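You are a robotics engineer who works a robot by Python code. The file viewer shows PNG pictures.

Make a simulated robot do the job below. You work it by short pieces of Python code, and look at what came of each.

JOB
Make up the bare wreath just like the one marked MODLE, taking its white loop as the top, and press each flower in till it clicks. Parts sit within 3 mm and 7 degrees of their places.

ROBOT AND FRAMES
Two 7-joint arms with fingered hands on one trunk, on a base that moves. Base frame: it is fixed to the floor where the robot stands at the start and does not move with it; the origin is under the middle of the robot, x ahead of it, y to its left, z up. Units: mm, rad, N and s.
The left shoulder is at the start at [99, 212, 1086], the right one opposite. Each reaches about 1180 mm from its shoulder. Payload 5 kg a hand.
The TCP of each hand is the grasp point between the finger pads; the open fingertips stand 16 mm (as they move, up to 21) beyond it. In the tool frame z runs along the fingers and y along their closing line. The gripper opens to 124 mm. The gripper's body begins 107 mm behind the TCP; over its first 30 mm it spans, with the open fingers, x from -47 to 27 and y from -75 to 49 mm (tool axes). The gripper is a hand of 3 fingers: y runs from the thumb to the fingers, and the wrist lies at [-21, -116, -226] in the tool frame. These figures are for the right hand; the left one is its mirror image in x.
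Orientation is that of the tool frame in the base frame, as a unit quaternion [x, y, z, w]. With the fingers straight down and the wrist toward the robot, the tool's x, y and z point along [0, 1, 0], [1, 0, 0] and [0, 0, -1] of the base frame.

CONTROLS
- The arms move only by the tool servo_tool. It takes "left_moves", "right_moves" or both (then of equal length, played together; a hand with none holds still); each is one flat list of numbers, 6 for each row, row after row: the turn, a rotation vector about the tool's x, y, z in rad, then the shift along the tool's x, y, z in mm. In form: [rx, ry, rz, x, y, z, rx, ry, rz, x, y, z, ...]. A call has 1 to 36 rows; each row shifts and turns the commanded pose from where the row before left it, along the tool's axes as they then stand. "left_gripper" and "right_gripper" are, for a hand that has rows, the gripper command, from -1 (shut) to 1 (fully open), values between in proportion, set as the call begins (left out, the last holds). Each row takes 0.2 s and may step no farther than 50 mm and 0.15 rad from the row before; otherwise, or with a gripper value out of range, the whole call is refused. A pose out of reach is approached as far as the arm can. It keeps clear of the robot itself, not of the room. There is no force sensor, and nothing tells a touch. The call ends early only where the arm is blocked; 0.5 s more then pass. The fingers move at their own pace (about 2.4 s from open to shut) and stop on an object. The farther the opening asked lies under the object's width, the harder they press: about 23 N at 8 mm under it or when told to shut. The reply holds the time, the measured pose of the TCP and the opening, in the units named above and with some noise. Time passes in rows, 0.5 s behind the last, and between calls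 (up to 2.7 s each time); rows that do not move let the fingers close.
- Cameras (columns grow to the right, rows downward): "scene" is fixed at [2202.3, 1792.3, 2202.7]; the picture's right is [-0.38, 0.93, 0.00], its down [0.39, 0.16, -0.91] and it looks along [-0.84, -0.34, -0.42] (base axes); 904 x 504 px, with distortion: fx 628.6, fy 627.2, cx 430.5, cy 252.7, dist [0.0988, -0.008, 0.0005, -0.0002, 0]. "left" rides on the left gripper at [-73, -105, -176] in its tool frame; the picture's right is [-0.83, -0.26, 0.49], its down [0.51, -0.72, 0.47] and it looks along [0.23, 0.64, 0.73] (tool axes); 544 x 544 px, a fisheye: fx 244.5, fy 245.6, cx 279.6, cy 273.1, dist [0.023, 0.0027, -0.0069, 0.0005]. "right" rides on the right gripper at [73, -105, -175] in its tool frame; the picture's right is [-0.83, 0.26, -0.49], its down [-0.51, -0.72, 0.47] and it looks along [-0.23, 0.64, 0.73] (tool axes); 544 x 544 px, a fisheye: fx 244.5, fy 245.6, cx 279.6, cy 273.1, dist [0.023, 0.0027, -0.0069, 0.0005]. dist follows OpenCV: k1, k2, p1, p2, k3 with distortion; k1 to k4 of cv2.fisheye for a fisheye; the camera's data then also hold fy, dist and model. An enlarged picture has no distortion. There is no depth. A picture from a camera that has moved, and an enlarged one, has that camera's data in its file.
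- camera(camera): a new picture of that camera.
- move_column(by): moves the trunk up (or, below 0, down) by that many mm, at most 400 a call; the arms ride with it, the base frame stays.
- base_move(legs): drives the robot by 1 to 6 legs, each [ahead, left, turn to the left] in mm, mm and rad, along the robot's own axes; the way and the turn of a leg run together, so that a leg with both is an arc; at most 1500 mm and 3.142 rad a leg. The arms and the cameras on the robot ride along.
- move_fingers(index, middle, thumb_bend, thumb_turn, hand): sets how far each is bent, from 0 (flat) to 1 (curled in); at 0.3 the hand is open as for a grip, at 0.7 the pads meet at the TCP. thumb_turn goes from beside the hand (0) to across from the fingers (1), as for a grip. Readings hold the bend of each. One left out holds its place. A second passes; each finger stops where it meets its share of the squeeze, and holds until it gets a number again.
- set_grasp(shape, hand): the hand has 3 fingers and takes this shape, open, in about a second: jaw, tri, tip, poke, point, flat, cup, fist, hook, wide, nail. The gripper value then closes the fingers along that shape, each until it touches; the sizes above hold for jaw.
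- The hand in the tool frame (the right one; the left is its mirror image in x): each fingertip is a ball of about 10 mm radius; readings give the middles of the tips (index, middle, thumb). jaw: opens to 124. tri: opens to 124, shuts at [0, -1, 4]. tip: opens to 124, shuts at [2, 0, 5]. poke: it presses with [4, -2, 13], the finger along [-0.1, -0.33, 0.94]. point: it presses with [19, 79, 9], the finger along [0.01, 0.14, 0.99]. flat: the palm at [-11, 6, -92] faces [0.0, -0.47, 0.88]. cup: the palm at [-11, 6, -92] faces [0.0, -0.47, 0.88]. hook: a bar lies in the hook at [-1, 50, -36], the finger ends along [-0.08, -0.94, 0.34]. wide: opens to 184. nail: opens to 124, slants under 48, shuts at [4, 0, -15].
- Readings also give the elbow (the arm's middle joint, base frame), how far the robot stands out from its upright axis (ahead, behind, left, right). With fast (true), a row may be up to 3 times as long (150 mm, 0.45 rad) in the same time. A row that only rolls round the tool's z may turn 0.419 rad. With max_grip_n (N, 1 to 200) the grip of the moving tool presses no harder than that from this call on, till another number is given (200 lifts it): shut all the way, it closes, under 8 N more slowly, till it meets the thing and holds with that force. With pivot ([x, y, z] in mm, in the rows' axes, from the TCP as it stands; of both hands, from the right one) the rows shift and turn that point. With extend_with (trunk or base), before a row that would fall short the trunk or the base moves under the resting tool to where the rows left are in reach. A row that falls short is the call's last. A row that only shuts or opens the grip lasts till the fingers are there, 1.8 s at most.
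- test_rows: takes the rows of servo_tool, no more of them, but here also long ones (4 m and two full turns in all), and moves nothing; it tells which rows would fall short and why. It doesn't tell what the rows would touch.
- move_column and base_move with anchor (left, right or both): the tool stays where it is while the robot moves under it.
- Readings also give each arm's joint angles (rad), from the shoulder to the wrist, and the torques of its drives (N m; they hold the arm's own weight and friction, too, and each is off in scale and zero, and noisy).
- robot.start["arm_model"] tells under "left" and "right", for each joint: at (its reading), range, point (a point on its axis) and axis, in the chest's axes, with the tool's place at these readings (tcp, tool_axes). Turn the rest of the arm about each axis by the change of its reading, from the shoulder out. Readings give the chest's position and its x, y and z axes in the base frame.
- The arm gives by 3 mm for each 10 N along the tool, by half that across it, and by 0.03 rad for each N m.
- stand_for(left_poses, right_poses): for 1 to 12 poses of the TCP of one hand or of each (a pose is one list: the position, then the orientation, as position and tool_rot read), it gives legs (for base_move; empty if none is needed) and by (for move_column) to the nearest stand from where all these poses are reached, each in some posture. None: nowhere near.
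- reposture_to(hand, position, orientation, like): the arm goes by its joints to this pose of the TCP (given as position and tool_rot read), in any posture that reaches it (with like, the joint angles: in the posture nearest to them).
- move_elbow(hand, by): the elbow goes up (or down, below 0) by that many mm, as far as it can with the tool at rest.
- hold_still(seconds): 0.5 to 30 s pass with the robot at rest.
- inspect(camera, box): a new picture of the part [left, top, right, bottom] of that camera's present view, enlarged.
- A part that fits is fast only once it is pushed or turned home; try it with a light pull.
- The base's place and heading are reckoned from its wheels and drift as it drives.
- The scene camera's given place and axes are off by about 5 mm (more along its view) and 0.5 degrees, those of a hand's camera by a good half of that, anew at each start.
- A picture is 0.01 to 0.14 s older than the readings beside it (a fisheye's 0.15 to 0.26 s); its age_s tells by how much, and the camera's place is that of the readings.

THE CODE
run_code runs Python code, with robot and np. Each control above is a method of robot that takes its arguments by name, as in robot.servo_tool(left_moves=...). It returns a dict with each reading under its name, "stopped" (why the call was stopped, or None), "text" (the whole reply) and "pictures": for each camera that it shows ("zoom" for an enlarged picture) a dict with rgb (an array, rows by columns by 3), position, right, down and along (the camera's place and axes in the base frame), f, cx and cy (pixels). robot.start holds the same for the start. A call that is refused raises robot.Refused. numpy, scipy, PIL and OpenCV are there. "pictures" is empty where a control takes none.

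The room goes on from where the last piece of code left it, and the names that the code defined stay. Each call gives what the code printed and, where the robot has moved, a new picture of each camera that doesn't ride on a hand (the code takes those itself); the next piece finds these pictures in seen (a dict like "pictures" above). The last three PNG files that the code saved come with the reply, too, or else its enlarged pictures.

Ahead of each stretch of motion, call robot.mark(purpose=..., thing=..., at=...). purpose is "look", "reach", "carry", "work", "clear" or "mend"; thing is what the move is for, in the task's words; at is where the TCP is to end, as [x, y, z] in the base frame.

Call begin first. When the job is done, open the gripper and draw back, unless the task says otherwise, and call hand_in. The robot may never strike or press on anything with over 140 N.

Request:
begin()

```text
The code runs in /workdir/runs/start0.
time_s: 0.0
left_position: [720.2, 302.9, 1178.4]
left_tool_rot: [0.707, 0.707, 0.001, 0.0]
left_finger_gap: 123.6
left_shape: jaw
left_bend: [0.3, 0.3, 0.3, 0.97]
left_fingertips: [[-8.6, 70.8, 3.9], [15.4, 71.0, 5.0], [-0.5, -72.6, 1.6]]
left_joint angles: [2.04, 0.826, -0.569, 1.862, 1.133, -2.011, 0.668]
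left_joint torques: [39.08, 0.36, 10.84, 3.53, -1.21, 1.45, 0.05]
left_elbow: [440.3, 548.9, 1061.2]
right_position: [730.0, -242.4, 1120.0]
right_tool_rot: [0.708, 0.707, -0.001, 0.0]
right_finger_gap: 123.5
right_shape: jaw
right_bend: [0.3, 0.3, 0.3, 0.97]
right_fingertips: [[9.2, 70.7, 3.5], [-16.0, 72.2, 5.1], [0.0, -71.9, 2.0]]
right_joint angles: [2.073, 0.859, -0.791, 1.941, -1.977, 1.857, -2.313]
right_joint torques: [37.09, 2.75, 14.3, -0.44, -1.14, -0.93, 0.04]
right_elbow: [432.8, -557.1, 1070.6]
trunk travel left (down, up): [-275.0, 288.0]
robot x, y, heading: [3.7, 3.7, -0.001]
stands out: [826.0, 297.0, 647.0, 654.0]
chest position: [82.9, 0.1, 1098.2]
chest axes: [[0.8074, 0.0, -0.59], [0.0, 1.0, 0.0], [0.59, 0.0, 0.8074]]
at 0 s; pictures: scene
```

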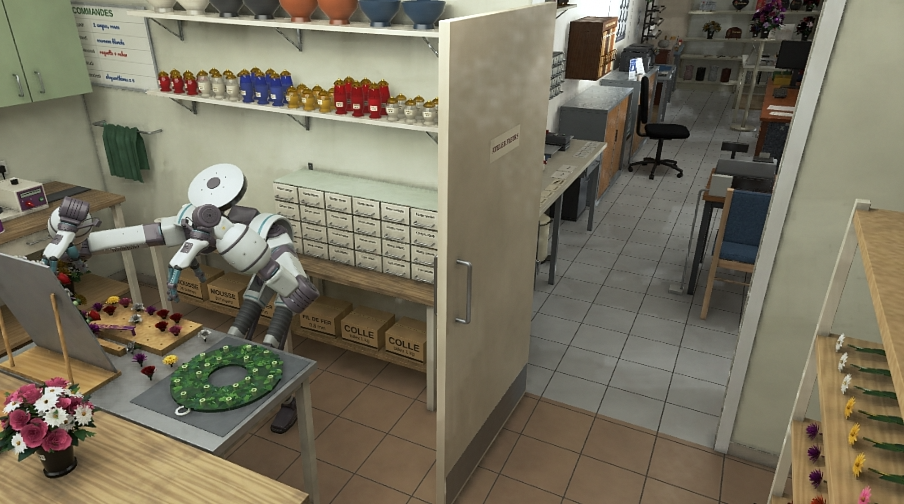

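```python
from PIL import Image
import cv2
def save(p,name,scale=1):
    im=Image.fromarray(p['rgb'])
    if scale!=1: im=im.resize((int(im.width*scale),int(im.height*scale)),Image.LANCZOS)
    im.save(name)
print(robot.start.keys())
print(robot.start['arm_model'])
L0=robot.camera(camera='left')['pictures']['left']
R0=robot.camera(camera='right')['pictures']['right']
Z=robot.inspect(camera='scene',box=[0,220,330,460])['pictures']['zoom']
for p in (L0,R0,Z): print({k:v for k,v in p.items() if k!='rgb'}, p['rgb'].shape)
save(L0,'l0.png',2);save(R0,'r0.png',2);save(Z,'z.png')
```

```text
dict_keys(['stopped', 'text', 'time_s', 'left_position', 'left_tool_rot', 'left_finger_gap', 'left_shape', 'left_bend', 'left_fingertips', 'left_joint angles', 'left_joint torques', 'left_elbow', 'right_position', 'right_tool_rot', 'right_finger_gap', 'right_shape', 'right_bend', 'right_fingertips', 'right_joint angles', 'right_joint torques', 'right_elbow', 'trunk travel left (down, up)', 'robot x, y, heading', 'stands out', 'chest position', 'chest axes', 'pictures', 'arm_model'])
{'left': {'at': [2.03959, 0.82484, -0.5681, 1.86227, 1.13254, -2.0101, 0.66916], 'range': [[-1.15192, 2.96706], [-0.40143, 2.56563], [-2.56563, 2.56563], [0.03491, 2.51327], [-2.86234, 2.86234], [-2.00713, 2.00713], [-3.00197, 3.00197]], 'point': [[20.0, 127.9, 0.0], [20.0, 211.7, 0.0], [106.9, 317.1, 44.0], [308.6, 550.0, 180.1], [300.7, 492.2, 313.8], [240.4, 323.8, 554.9], [293.0, 323.8, 539.0]], 'axis': [[0.0, -1.0, 0.0], [-0.4518, 0.0, 0.8921], [-0.6055, -0.7344, -0.3067], [0.7954, -0.5721, -0.2003], [0.2011, 0.5609, -0.8031], [-0.1802, -0.7847, -0.5931], [-0.957, 0.0004, 0.2902]], 'slides': [False, False, False, False, False, False, False], 'tcp': [466.8, 302.3, 441.1], 'tool_axes': [[0.0002, 1.0, -0.0007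], [0.8077, 0.0002, 0.5896], [0.5896, -0.0007, -0.8077]]}, 'right': {'at': [2.07345, 0.85923, -0.79116, 1.94098, -1.97816, 1.85738, -2.31343], 'range': [[-1.15192, 2.96706], [-0.40143, 2.56563], [-2.56563, 2.56563], [0.03491, 2.51327], [-2.86234, 2.86234], [-2.00713, 2.00713], [-3.00197, 3.00197]], 'point': [[20.0, -128.0, 0.0], [20.0, -211.7, 0.0], [102.1, -320.4, 45.1], [298.5, -557.4, 181.9], [307.7, -476.8, 303.1], [282.8, -264.5, 514.0], [335.5, -264.5, 498.1]], 'axis': [[0.0, -1.0, 0.0], [0.4818, 0.0, -0.8763], [0.5722, -0.7574, 0.3146], [-0.8092, -0.4591, 0.3666], [-0.0828, 0.707, 0.7024], [-0.2134, 0.6759, -0.7055], [0.9572, 0.0, -0.2896]], 'slides': [False, False, False, False, False, False, False], 'tcp': [509.4, -243.2, 400.3], 'tool_axes': [[-0.0001, 1.0, -0.0004], [0.8073, 0.0003, 0.5902], [0.5902, -0.0003, -0.8073]]}}
{'position': array([ 615.4,  229.3, 1353.8]), 'right': array([-0.2611, -0.8307, -0.4917]), 'down': array([-0.7216,  0.5063, -0.4721]), 'along': array([ 0.6411,  0.2316, -0.7317]), 'f': 244.5, 'cx': 279.6, 'cy': 273.1, 'fy': 245.6, 'dist': array([ 0.023 ,  0.0027, -0.0069,  0.0005]), 'model': 'fisheye', 'age_s': 0.188} (544, 544, 3)
{'position': array([ 625.5, -170.5, 1296.5]), 'right': array([ 0.2614, -0.8308,  0.4915]), 'down': array([-0.7222, -0.5061, -0.4715]), 'along': array([ 0.6403, -0.2318, -0.7323]), 'f': 244.5, 'cx': 279.6, 'cy': 273.1, 'fy': 245.6, 'dist': array([ 0.023 ,  0.0027, -0.0069,  0.0005]), 'model': 'fisheye', 'age_s': 0.173} (544, 544, 3)
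{'position': array([2202.3, 1792.3, 2202.7]), 'right': array([-0.3794,  0.9253,  0.    ]), 'down': array([ 0.3882,  0.1592, -0.9077]), 'along': array([-0.8399, -0.3443, -0.4196]), 'f': 1339.6, 'cx': 964.6, 'cy': 69.5, 'age_s': 0.042} (506, 904, 3)
at 0 s; pictures: l0.png, r0.png, z.png
```

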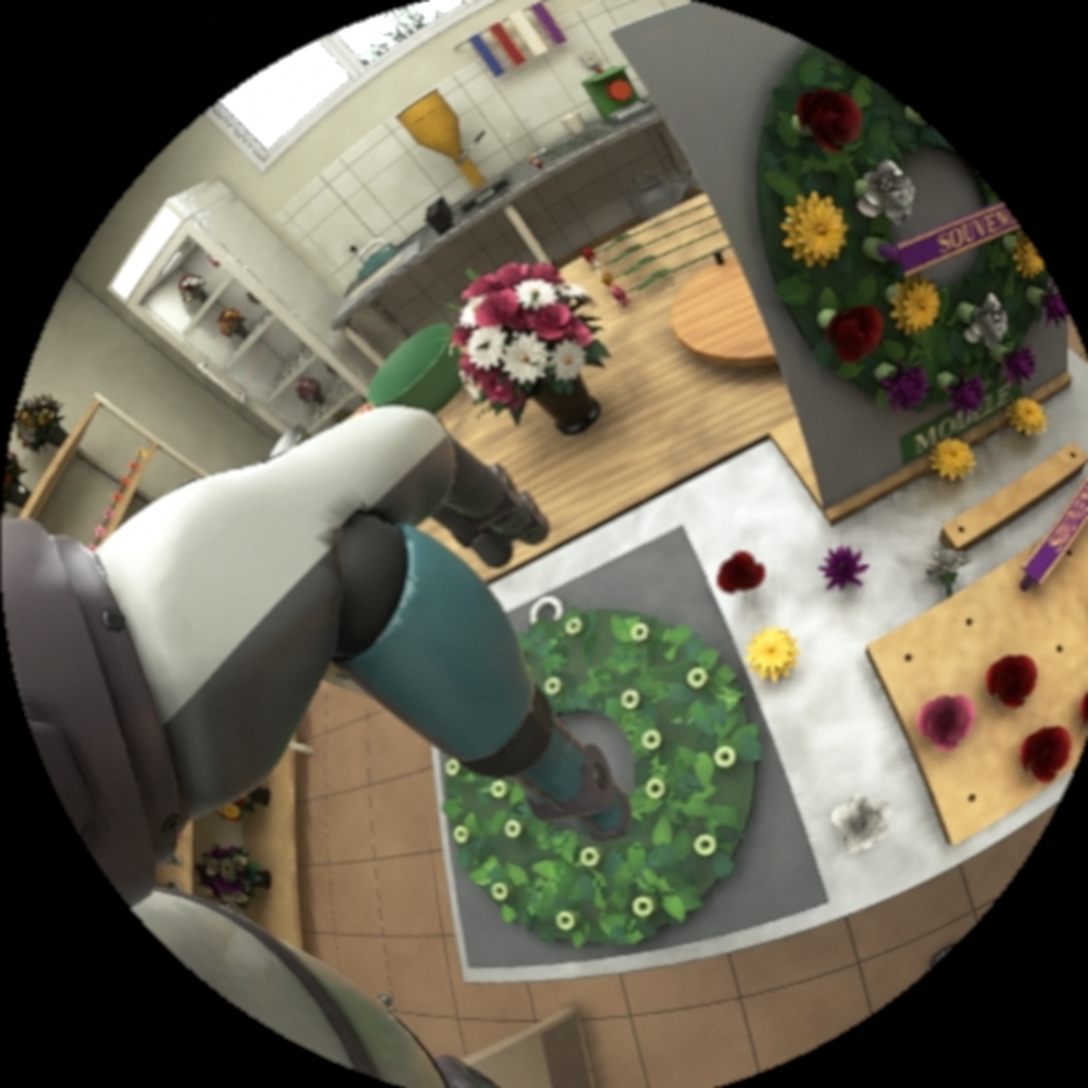

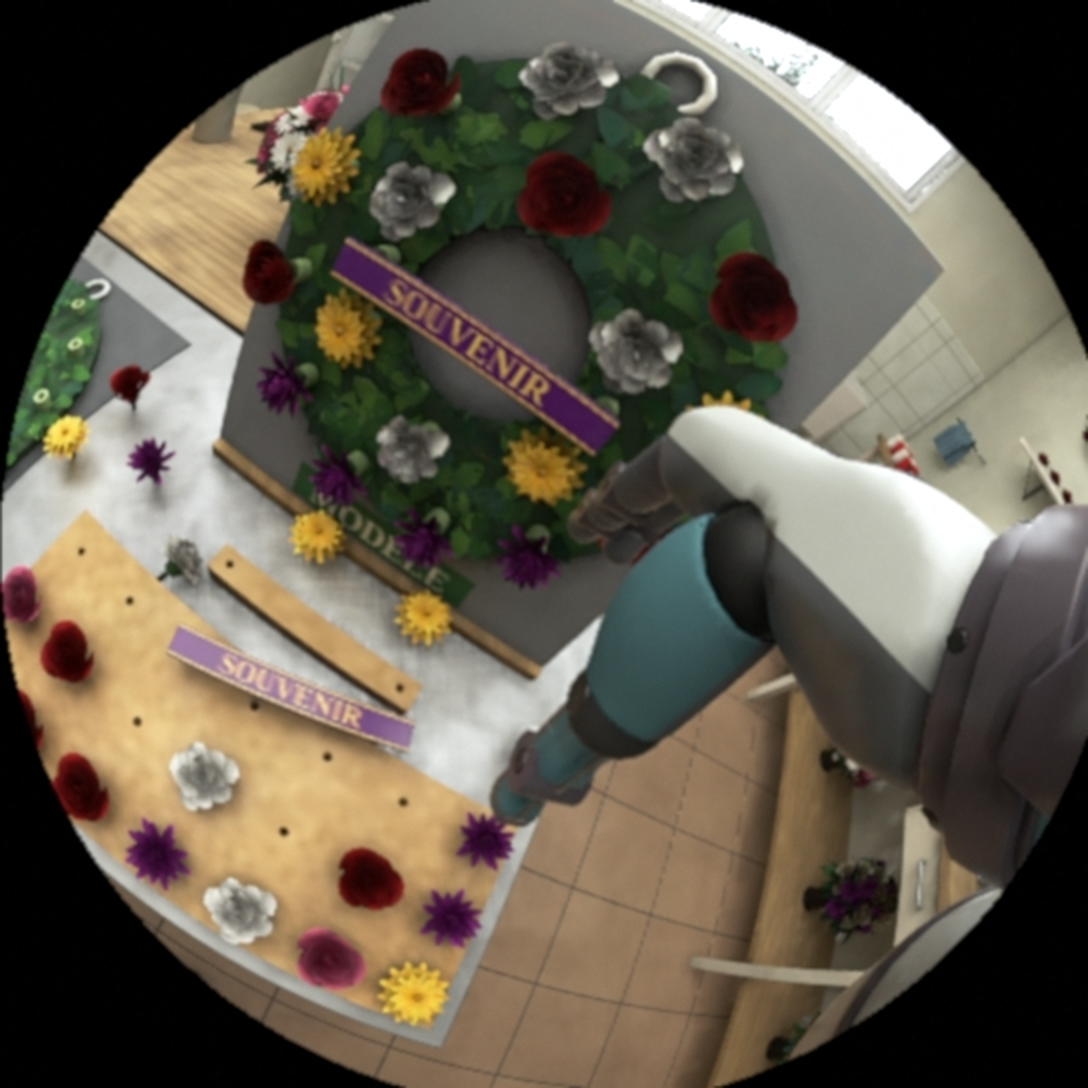

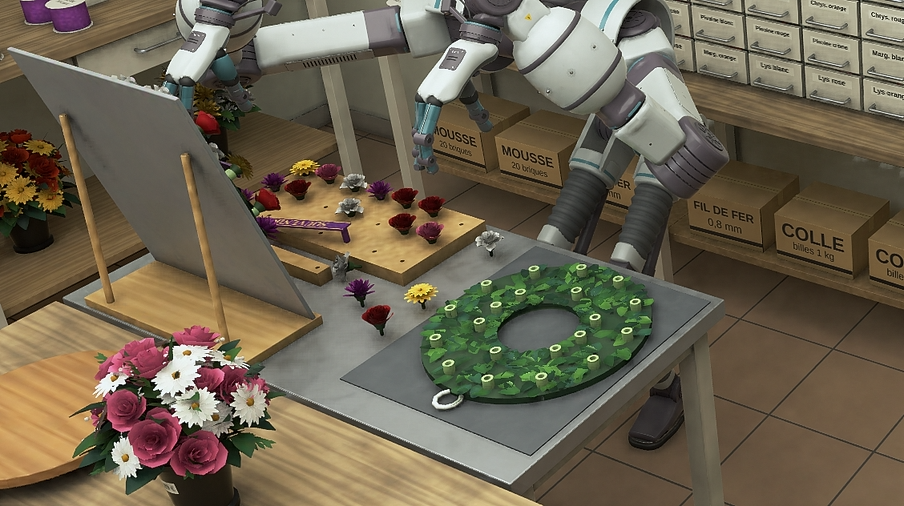

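```python
Z1=robot.inspect(camera='scene',box=[60,280,220,400])['pictures']['zoom']
Z2=robot.inspect(camera='scene',box=[150,325,300,425])['pictures']['zoom']
Z3=robot.inspect(camera='right',box=[90,0,420,330])['pictures']['zoom']
for p in (Z1,Z2,Z3): print({k:v for k,v in p.items() if k!='rgb'}, p['rgb'].shape)
save(Z1,'z1.png',1.5);save(Z2,'z2.png',1.5);save(Z3,'z3.png',2)
```

```text
{'position': array([2202.3, 1792.3, 2202.7]), 'right': array([-0.3794,  0.9253,  0.    ]), 'down': array([ 0.3882,  0.1592, -0.9077]), 'along': array([-0.8399, -0.3443, -0.4196]), 'f': 2680.1, 'cx': 1658.8, 'cy': -112.7, 'age_s': 0.042} (506, 904, 3)
{'position': array([2202.3, 1792.3, 2202.7]), 'right': array([-0.3794,  0.9253,  0.    ]), 'down': array([ 0.3882,  0.1592, -0.9077]), 'along': array([-0.8399, -0.3443, -0.4196]), 'f': 3193.7, 'cx': 1478.0, 'cy': -360.6, 'age_s': 0.042} (506, 904, 3)
{'position': array([ 625.5, -170.5, 1296.5]), 'right': array([ 0.2614, -0.8308,  0.4915]), 'down': array([-0.7222, -0.5061, -0.4715]), 'along': array([ 0.6403, -0.2318, -0.7323]), 'f': 126.8, 'cx': 271.8, 'cy': 271.8, 'age_s': 0.173} (544, 544, 3)
at 0 s; pictures: z1.png, z2.png, z3.png
```

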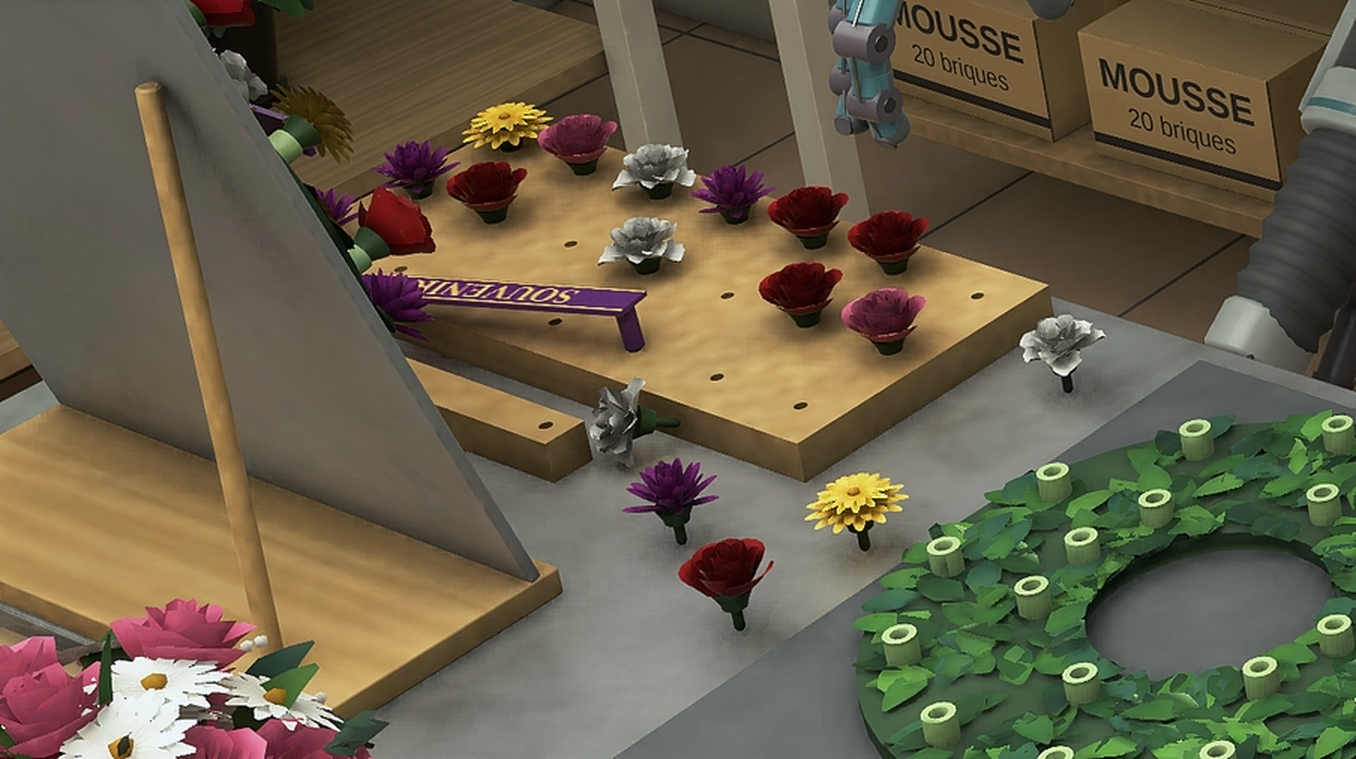

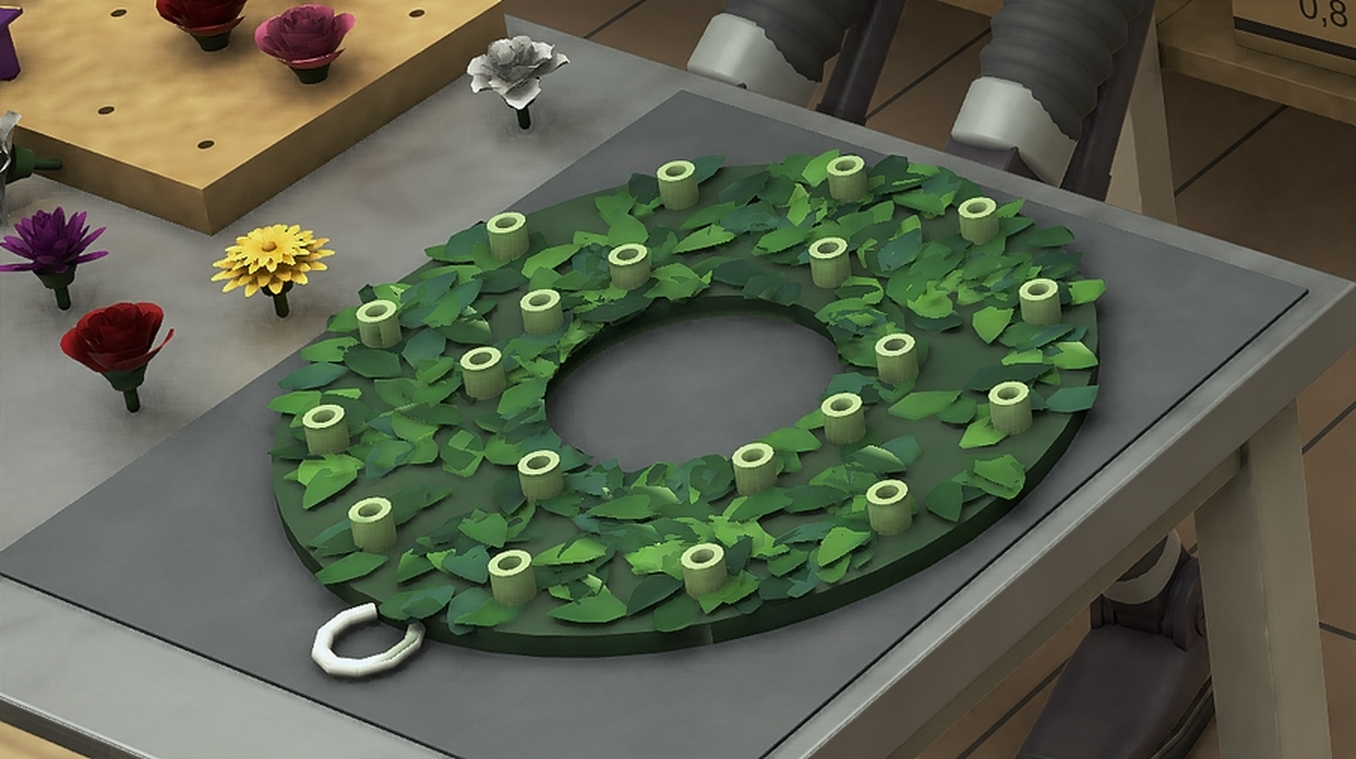

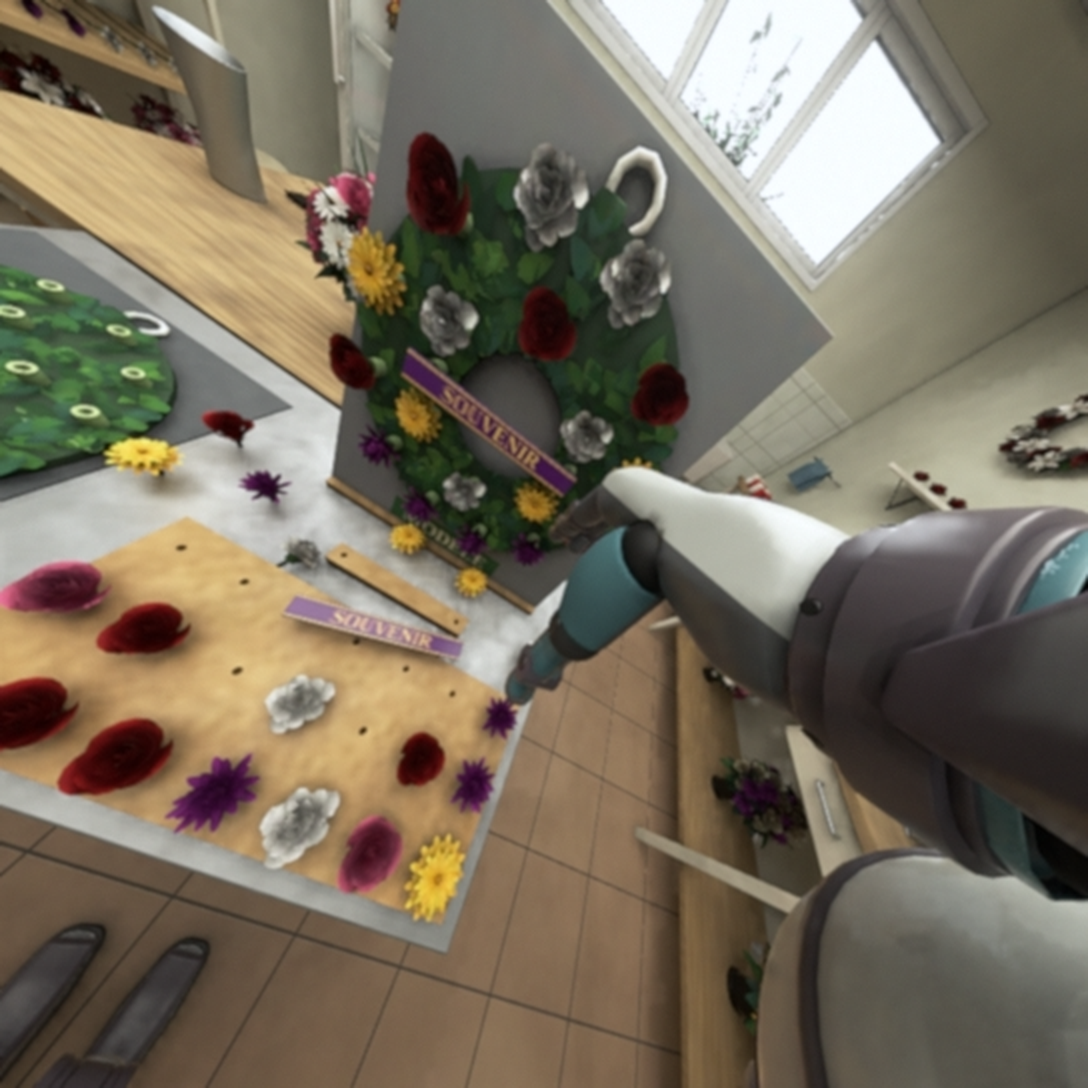

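```python
A=robot.inspect(camera='right',box=[70,250,240,400])['pictures']['zoom']
B=robot.inspect(camera='right',box=[170,150,380,320])['pictures']['zoom']
C=robot.inspect(camera='right',box=[160,20,400,220])['pictures']['zoom']
for p in (A,B,C): print({k:v for k,v in p.items() if k!='rgb'}, p['rgb'].shape)
save(A,'z1.png',2);save(B,'z2.png',2);save(C,'z3.png',2)
```

```text
{'position': array([ 625.5, -170.5, 1296.5]), 'right': array([ 0.2614, -0.8308,  0.4915]), 'down': array([-0.7222, -0.5061, -0.4715]), 'along': array([ 0.6403, -0.2318, -0.7323]), 'f': 486.1, 'cx': 623.5, 'cy': 113.9, 'age_s': 0.173} (544, 544, 3)
{'position': array([ 625.5, -170.5, 1296.5]), 'right': array([ 0.2614, -0.8308,  0.4915]), 'down': array([-0.7222, -0.5061, -0.4715]), 'along': array([ 0.6403, -0.2318, -0.7323]), 'f': 545.5, 'cx': 285.4, 'cy': 375.2, 'age_s': 0.173} (544, 544, 3)
{'position': array([ 625.5, -170.5, 1296.5]), 'right': array([ 0.2614, -0.8308,  0.4915]), 'down': array([-0.7222, -0.5061, -0.4715]), 'along': array([ 0.6403, -0.2318, -0.7323]), 'f': 307.6, 'cx': 270.6, 'cy': 591.4, 'age_s': 0.173} (544, 544, 3)
at 0 s; pictures: z1.png, z2.png, z3.png
```

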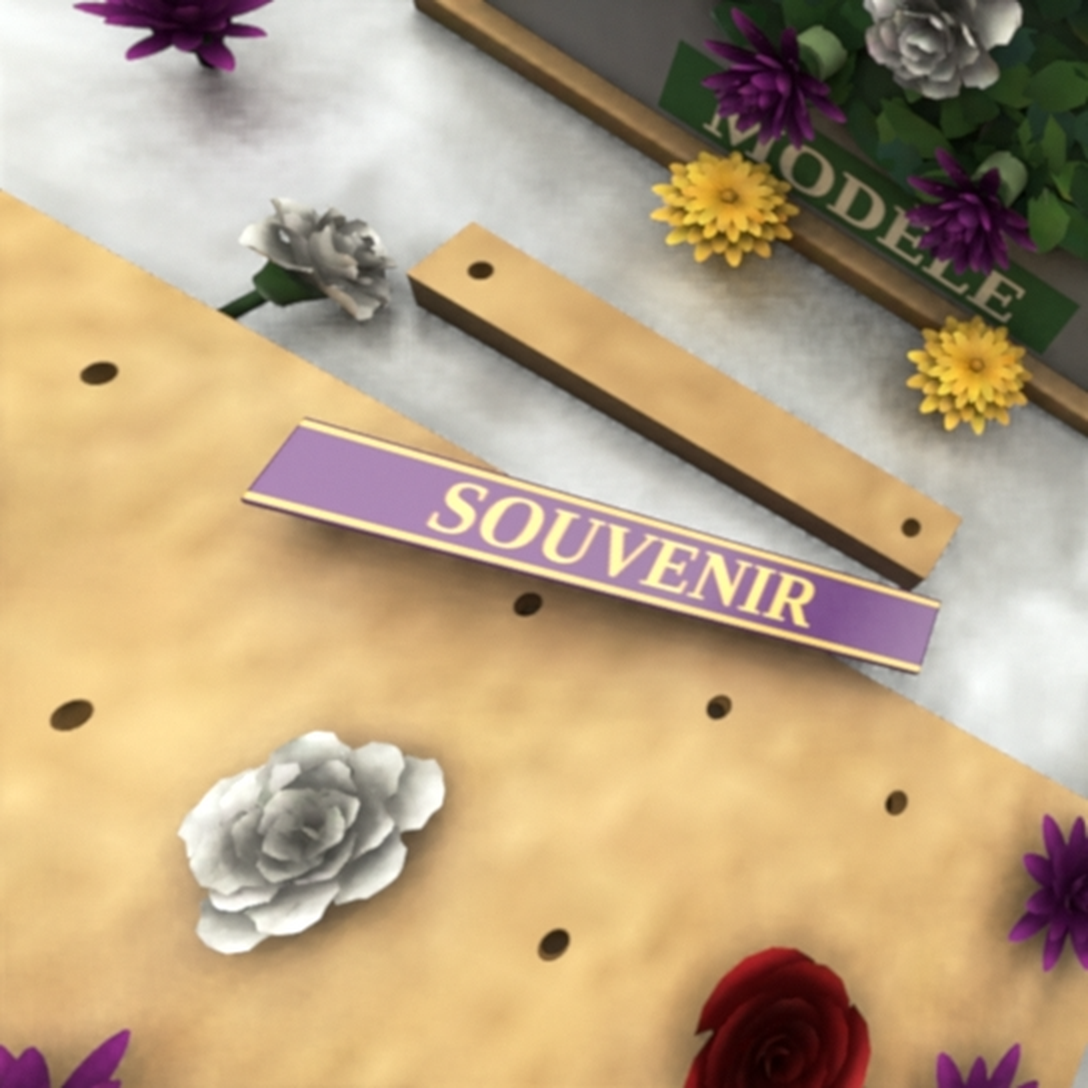

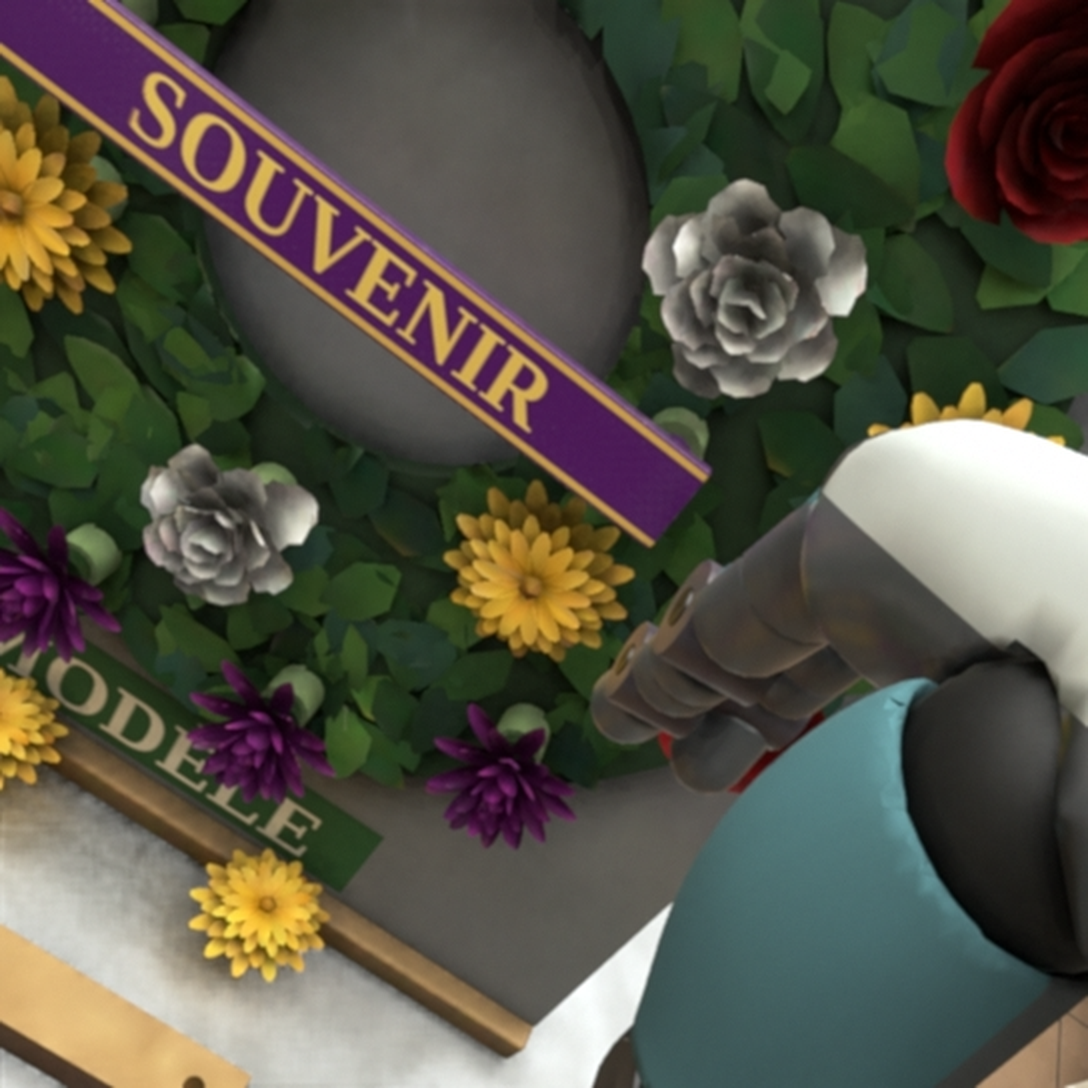

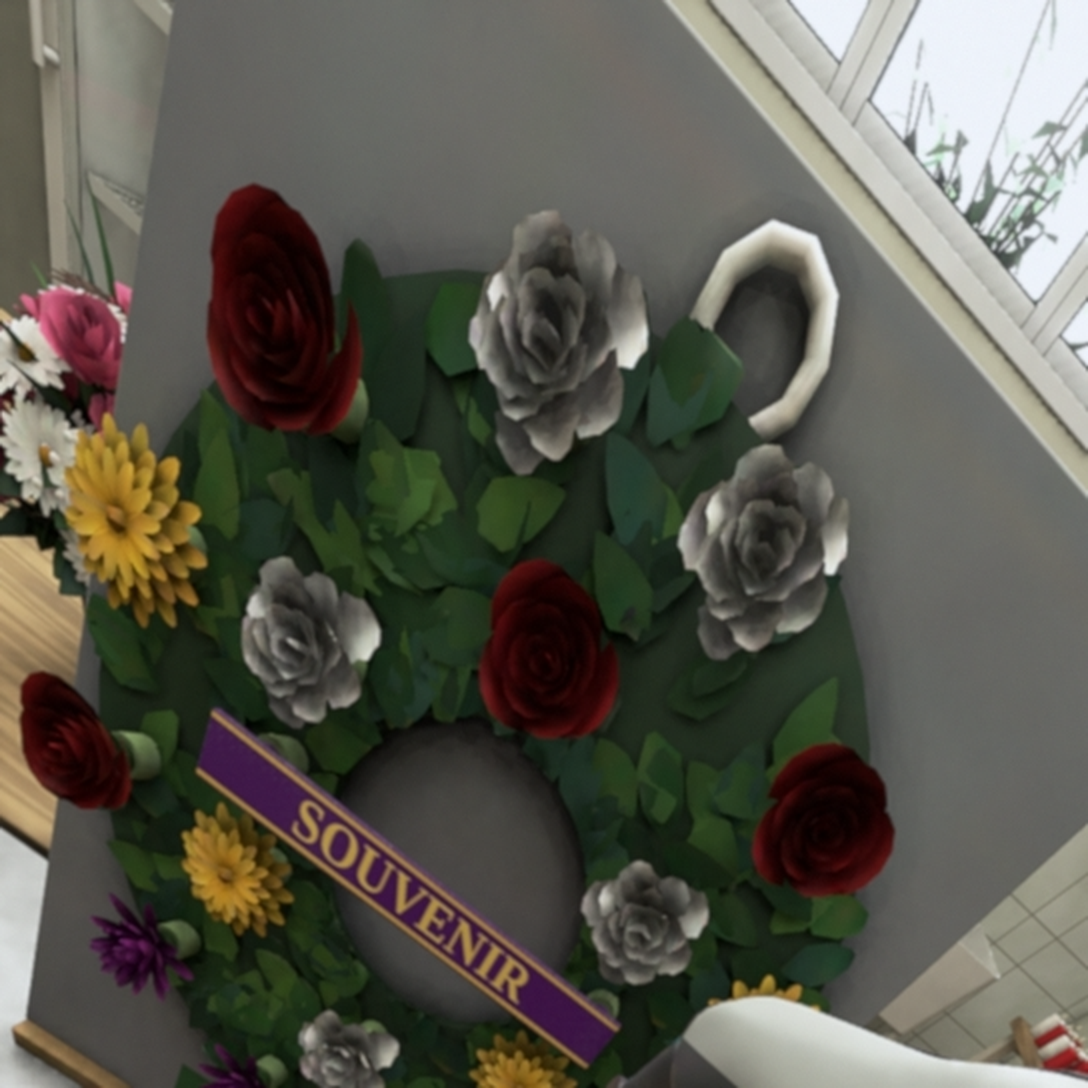

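```python
A=robot.inspect(camera='left',box=[400,180,544,330])['pictures']['zoom']
B=robot.inspect(camera='right',box=[170,300,300,430])['pictures']['zoom']
C=robot.inspect(camera='scene',box=[0,260,150,400])['pictures']['zoom']
for p in (A,B,C): print({k:v for k,v in p.items() if k!='rgb'}, p['rgb'].shape)
save(A,'z1.png',2);save(B,'z2.png',2);save(C,'z3.png',1.5)
```

```text
{'position': array([ 615.4,  229.3, 1353.8]), 'right': array([-0.2611, -0.8307, -0.4917]), 'down': array([-0.7216,  0.5063, -0.4721]), 'along': array([ 0.6411,  0.2316, -0.7317]), 'f': 214.2, 'cx': 84.5, 'cy': 459.1, 'age_s': 0.188} (544, 544, 3)
{'position': array([ 625.5, -170.5, 1296.5]), 'right': array([ 0.2614, -0.8308,  0.4915]), 'down': array([-0.7222, -0.5061, -0.4715]), 'along': array([ 0.6403, -0.2318, -0.7323]), 'f': 795.4, 'cx': 455.0, 'cy': -87.9, 'age_s': 0.173} (544, 544, 3)
{'position': array([2202.3, 1792.3, 2202.7]), 'right': array([-0.3794,  0.9253,  0.    ]), 'down': array([ 0.3882,  0.1592, -0.9077]), 'along': array([-0.8399, -0.3443, -0.4196]), 'f': 2321.0, 'cx': 1671.4, 'cy': -25.6, 'age_s': 0.042} (506, 904, 3)
at 0 s; pictures: z1.png, z2.png, z3.png
```

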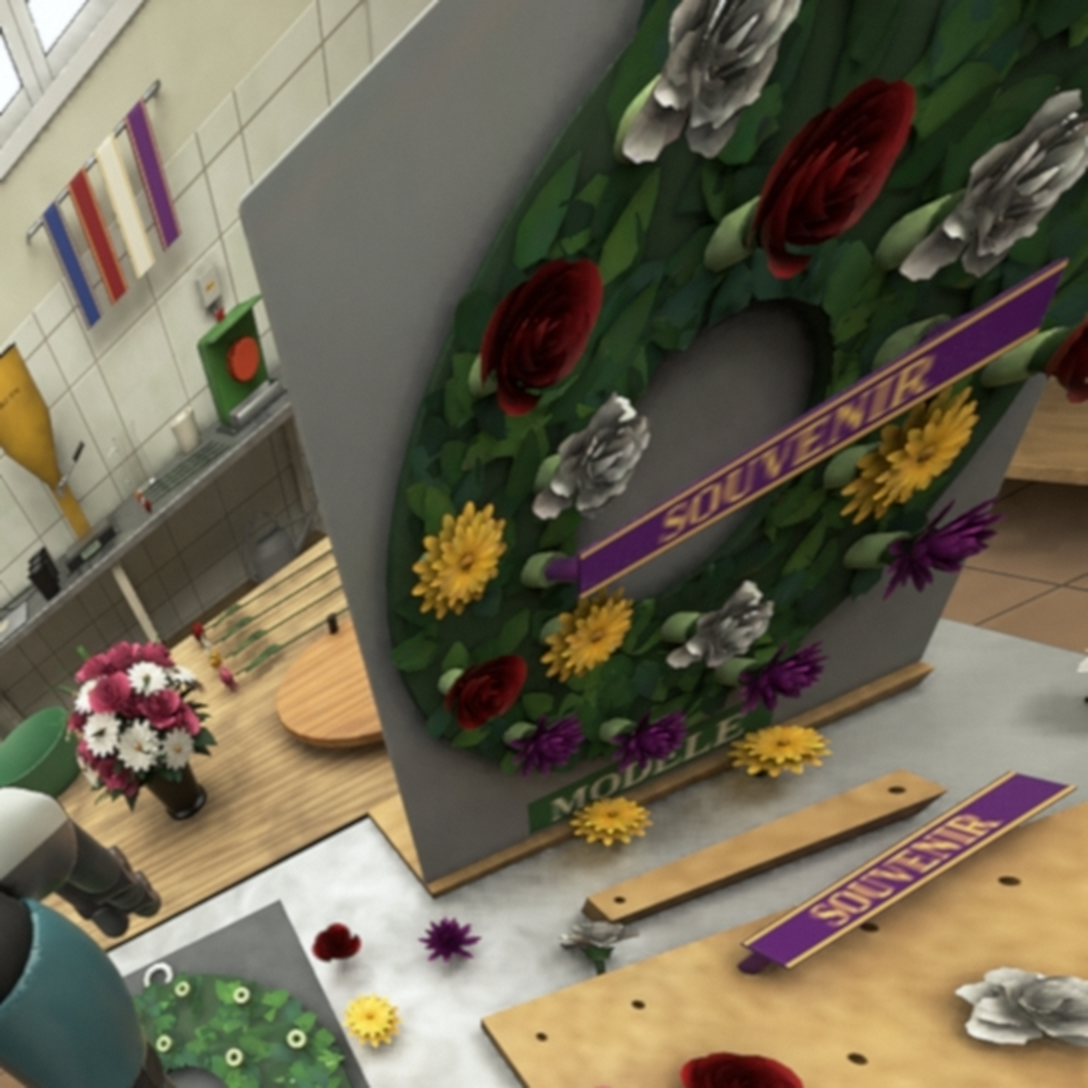

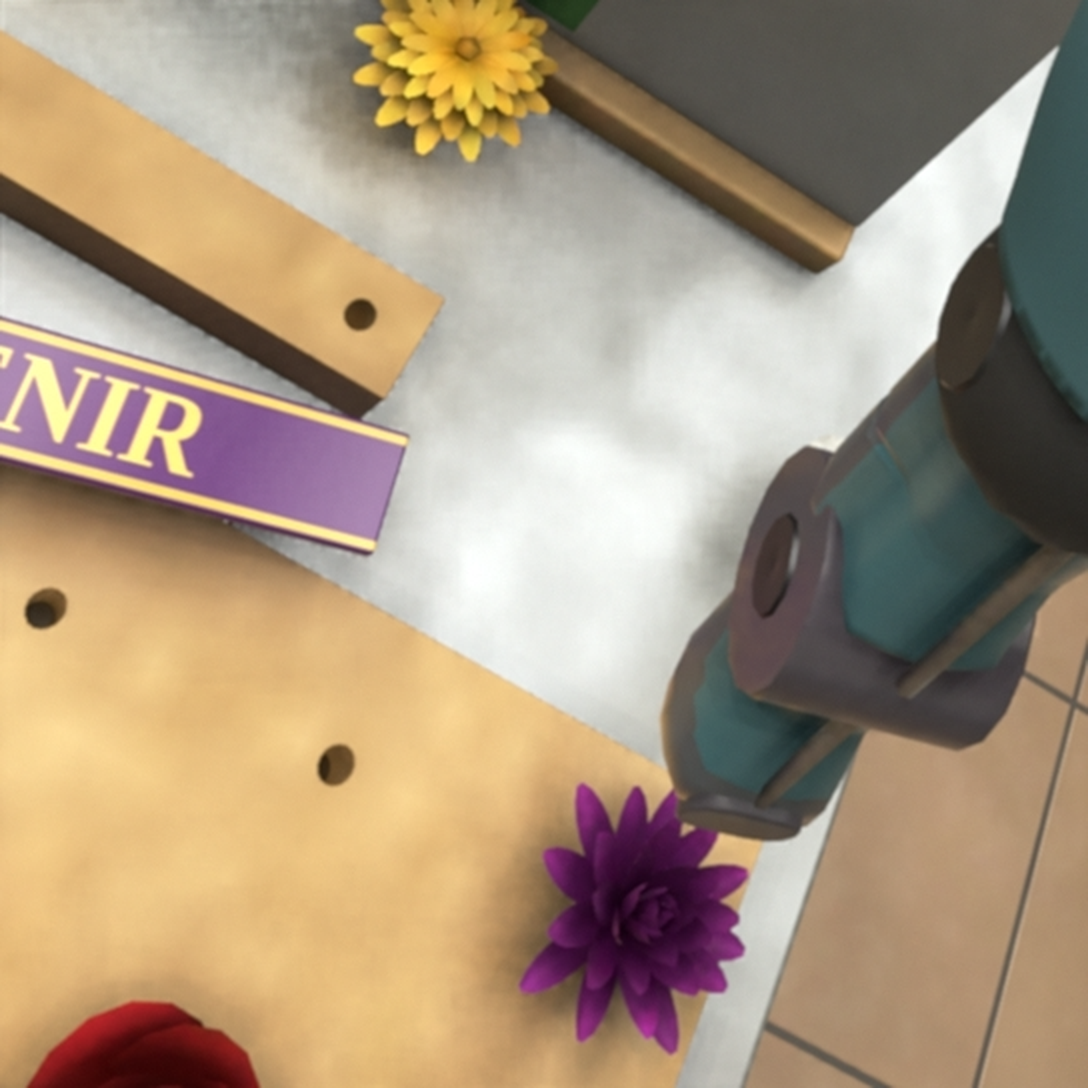

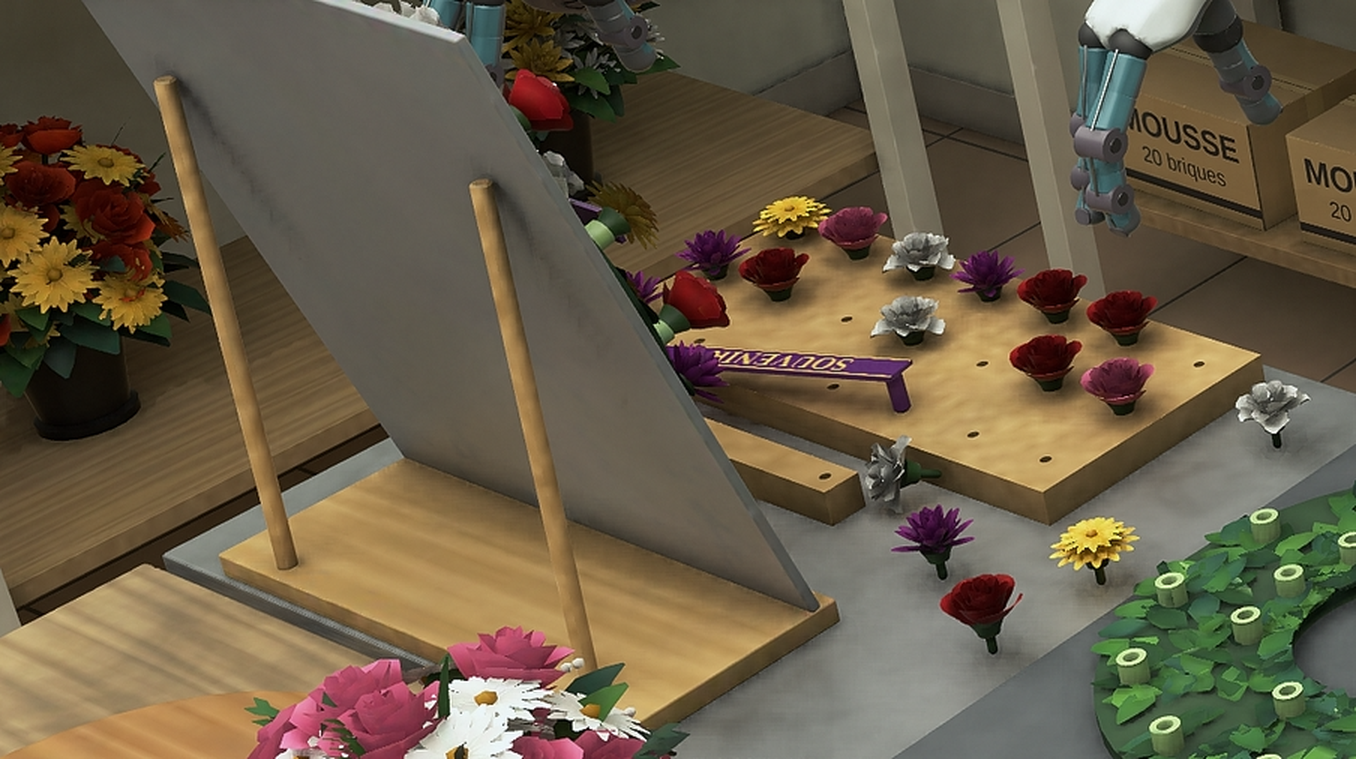

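```python
import time
from scipy.spatial.transform import Rotation as Rot
from scipy.optimize import least_squares
def camR(c):
    M=np.array([c['right'],c['down'],c['along']],float)
    U,S,Vt=np.linalg.svd(M); return U@Vt
def proj(P,c):
    P=np.atleast_2d(np.array(P,float)); X=(P-c['position'])@camR(c).T
    fx=c['f']; fy=c.get('fy',fx)
    if c.get('model')=='fisheye':
        r=np.hypot(X[:,0],X[:,1]); th=np.arctan2(r,X[:,2]); k=c['dist']
        td=th*(1+k[0]*th**2+k[1]*th**4+k[2]*th**6+k[3]*th**8)
        u=td*X[:,0]/r; v=td*X[:,1]/r
    else:
        u=X[:,0]/X[:,2]; v=X[:,1]/X[:,2]
        if 'dist' in c:
            k1,k2,p1,p2,k3=c['dist']; r2=u*u+v*v; s=1+k1*r2+k2*r2**2+k3*r2**3
            u,v=u*s+2*p1*u*v+p2*(r2+2*u*u), v*s+p1*(r2+2*v*v)+2*p2*u*v
    o=np.c_[fx*u+c['cx'],fy*v+c['cy']]
    return o[0] if len(o)==1 else o
def ray(uv,c):
    fx=c['f']; fy=c.get('fy',fx)
    u=(uv[0]-c['cx'])/fx; v=(uv[1]-c['cy'])/fy
    if c.get('model')=='fisheye':
        td=np.hypot(u,v); th=td; k=c['dist']
        for i in range(30): th=td/(1+k[0]*th**2+k[1]*th**4+k[2]*th**6+k[3]*th**8)
        d=np.array([np.sin(th)*u/td,np.sin(th)*v/td,np.cos(th)])
    else:
        if 'dist' in c:
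            u,v=cv2.undistortPoints(np.array([[[u,v]]]),np.eye(3),np.array(c['dist']))[0,0]
        d=np.array([u,v,1.]); d/=np.linalg.norm(d)
    return camR(c).T@d
def onz(uv,c,z):
    d=ray(uv,c); p=np.array(c['position']); return p+d*(z-p[2])/d[2]
def tri(obs):
    A=np.zeros((3,3));b=np.zeros(3);L=[]
    for uv,c in obs:
        d=ray(uv,c);p=np.array(c['position']);M=np.eye(3)-np.outer(d,d);A+=M;b+=M@p;L.append((M,p))
    P=np.linalg.solve(A,b); return P,[round(float(np.linalg.norm(M@(P-p))),1) for M,p in L]
np.set_printoptions(precision=2,suppress=True,linewidth=160)
def s2(u,v,s=2): return ((u+.5)/s-.5,(v+.5)/s-.5)
S0=robot.start['pictures']['scene']
print({k:v for k,v in S0.items() if k!='rgb'})
WL=robot.inspect(camera='left',box=[215,290,395,480])['pictures']['zoom']
BL=robot.inspect(camera='left',box=[350,260,520,440])['pictures']['zoom']
BR=robot.inspect(camera='right',box=[60,340,260,530])['pictures']['zoom']
save(WL,'z1.png',2);save(BL,'z2.png',2);save(BR,'z3.png',2)
# rough triangulations
print('hole1',tri([(s2(908,657),L0),(s2(81,551),R0)]))
print('hole2',tri([(s2(969,621),L0),(s2(129,600),R0)]))
print('barL',tri([(s2(961,529),L0),(s2(230,564),R0)]))
print('barR',tri([(s2(1073,454),L0),(s2(400,688),R0)]))
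print('mat corner',tri([(s2(682,526),L0),(s2(190,344),R0)]))
print('yellow',tri([(s2(773,651),L0),(s2(66,433),R0)]))
print('sock',tri([(s2(697,677),L0),(s2(41,396),R0)]))
```

```text
{'position': array([2202.3, 1792.3, 2202.7]), 'right': array([-0.38,  0.93,  0.  ]), 'down': array([ 0.39,  0.16, -0.91]), 'along': array([-0.84, -0.34, -0.42]), 'f': 628.6, 'cx': 430.5, 'cy': 252.7, 'fy': 627.2, 'dist': array([ 0.1 , -0.01,  0.  , -0.  ,  0.  ]), 'model': 'radial', 'age_s': 0.042}
hole1 (array([696.86, 101.37, 884.1 ]), [2.1, 2.1])
hole2 (array([690.6 ,  30.98, 885.38]), [1.9, 1.9])
barL (array([770.33, -25.01, 884.3 ]), [1.5, 1.5])
barR (array([ 753.42, -208.86,  886.68]), [0.7, 0.7])
mat corner (array([978.31, 227.91, 854.01]), [1.0, 1.0])
yellow (array([770.92, 210.33, 891.17]), [3.1, 3.1])
sock (array([786.94, 288.85, 884.32]), [2.1, 2.1])
at 0 s; pictures: z1.png, z2.png, z3.png
```

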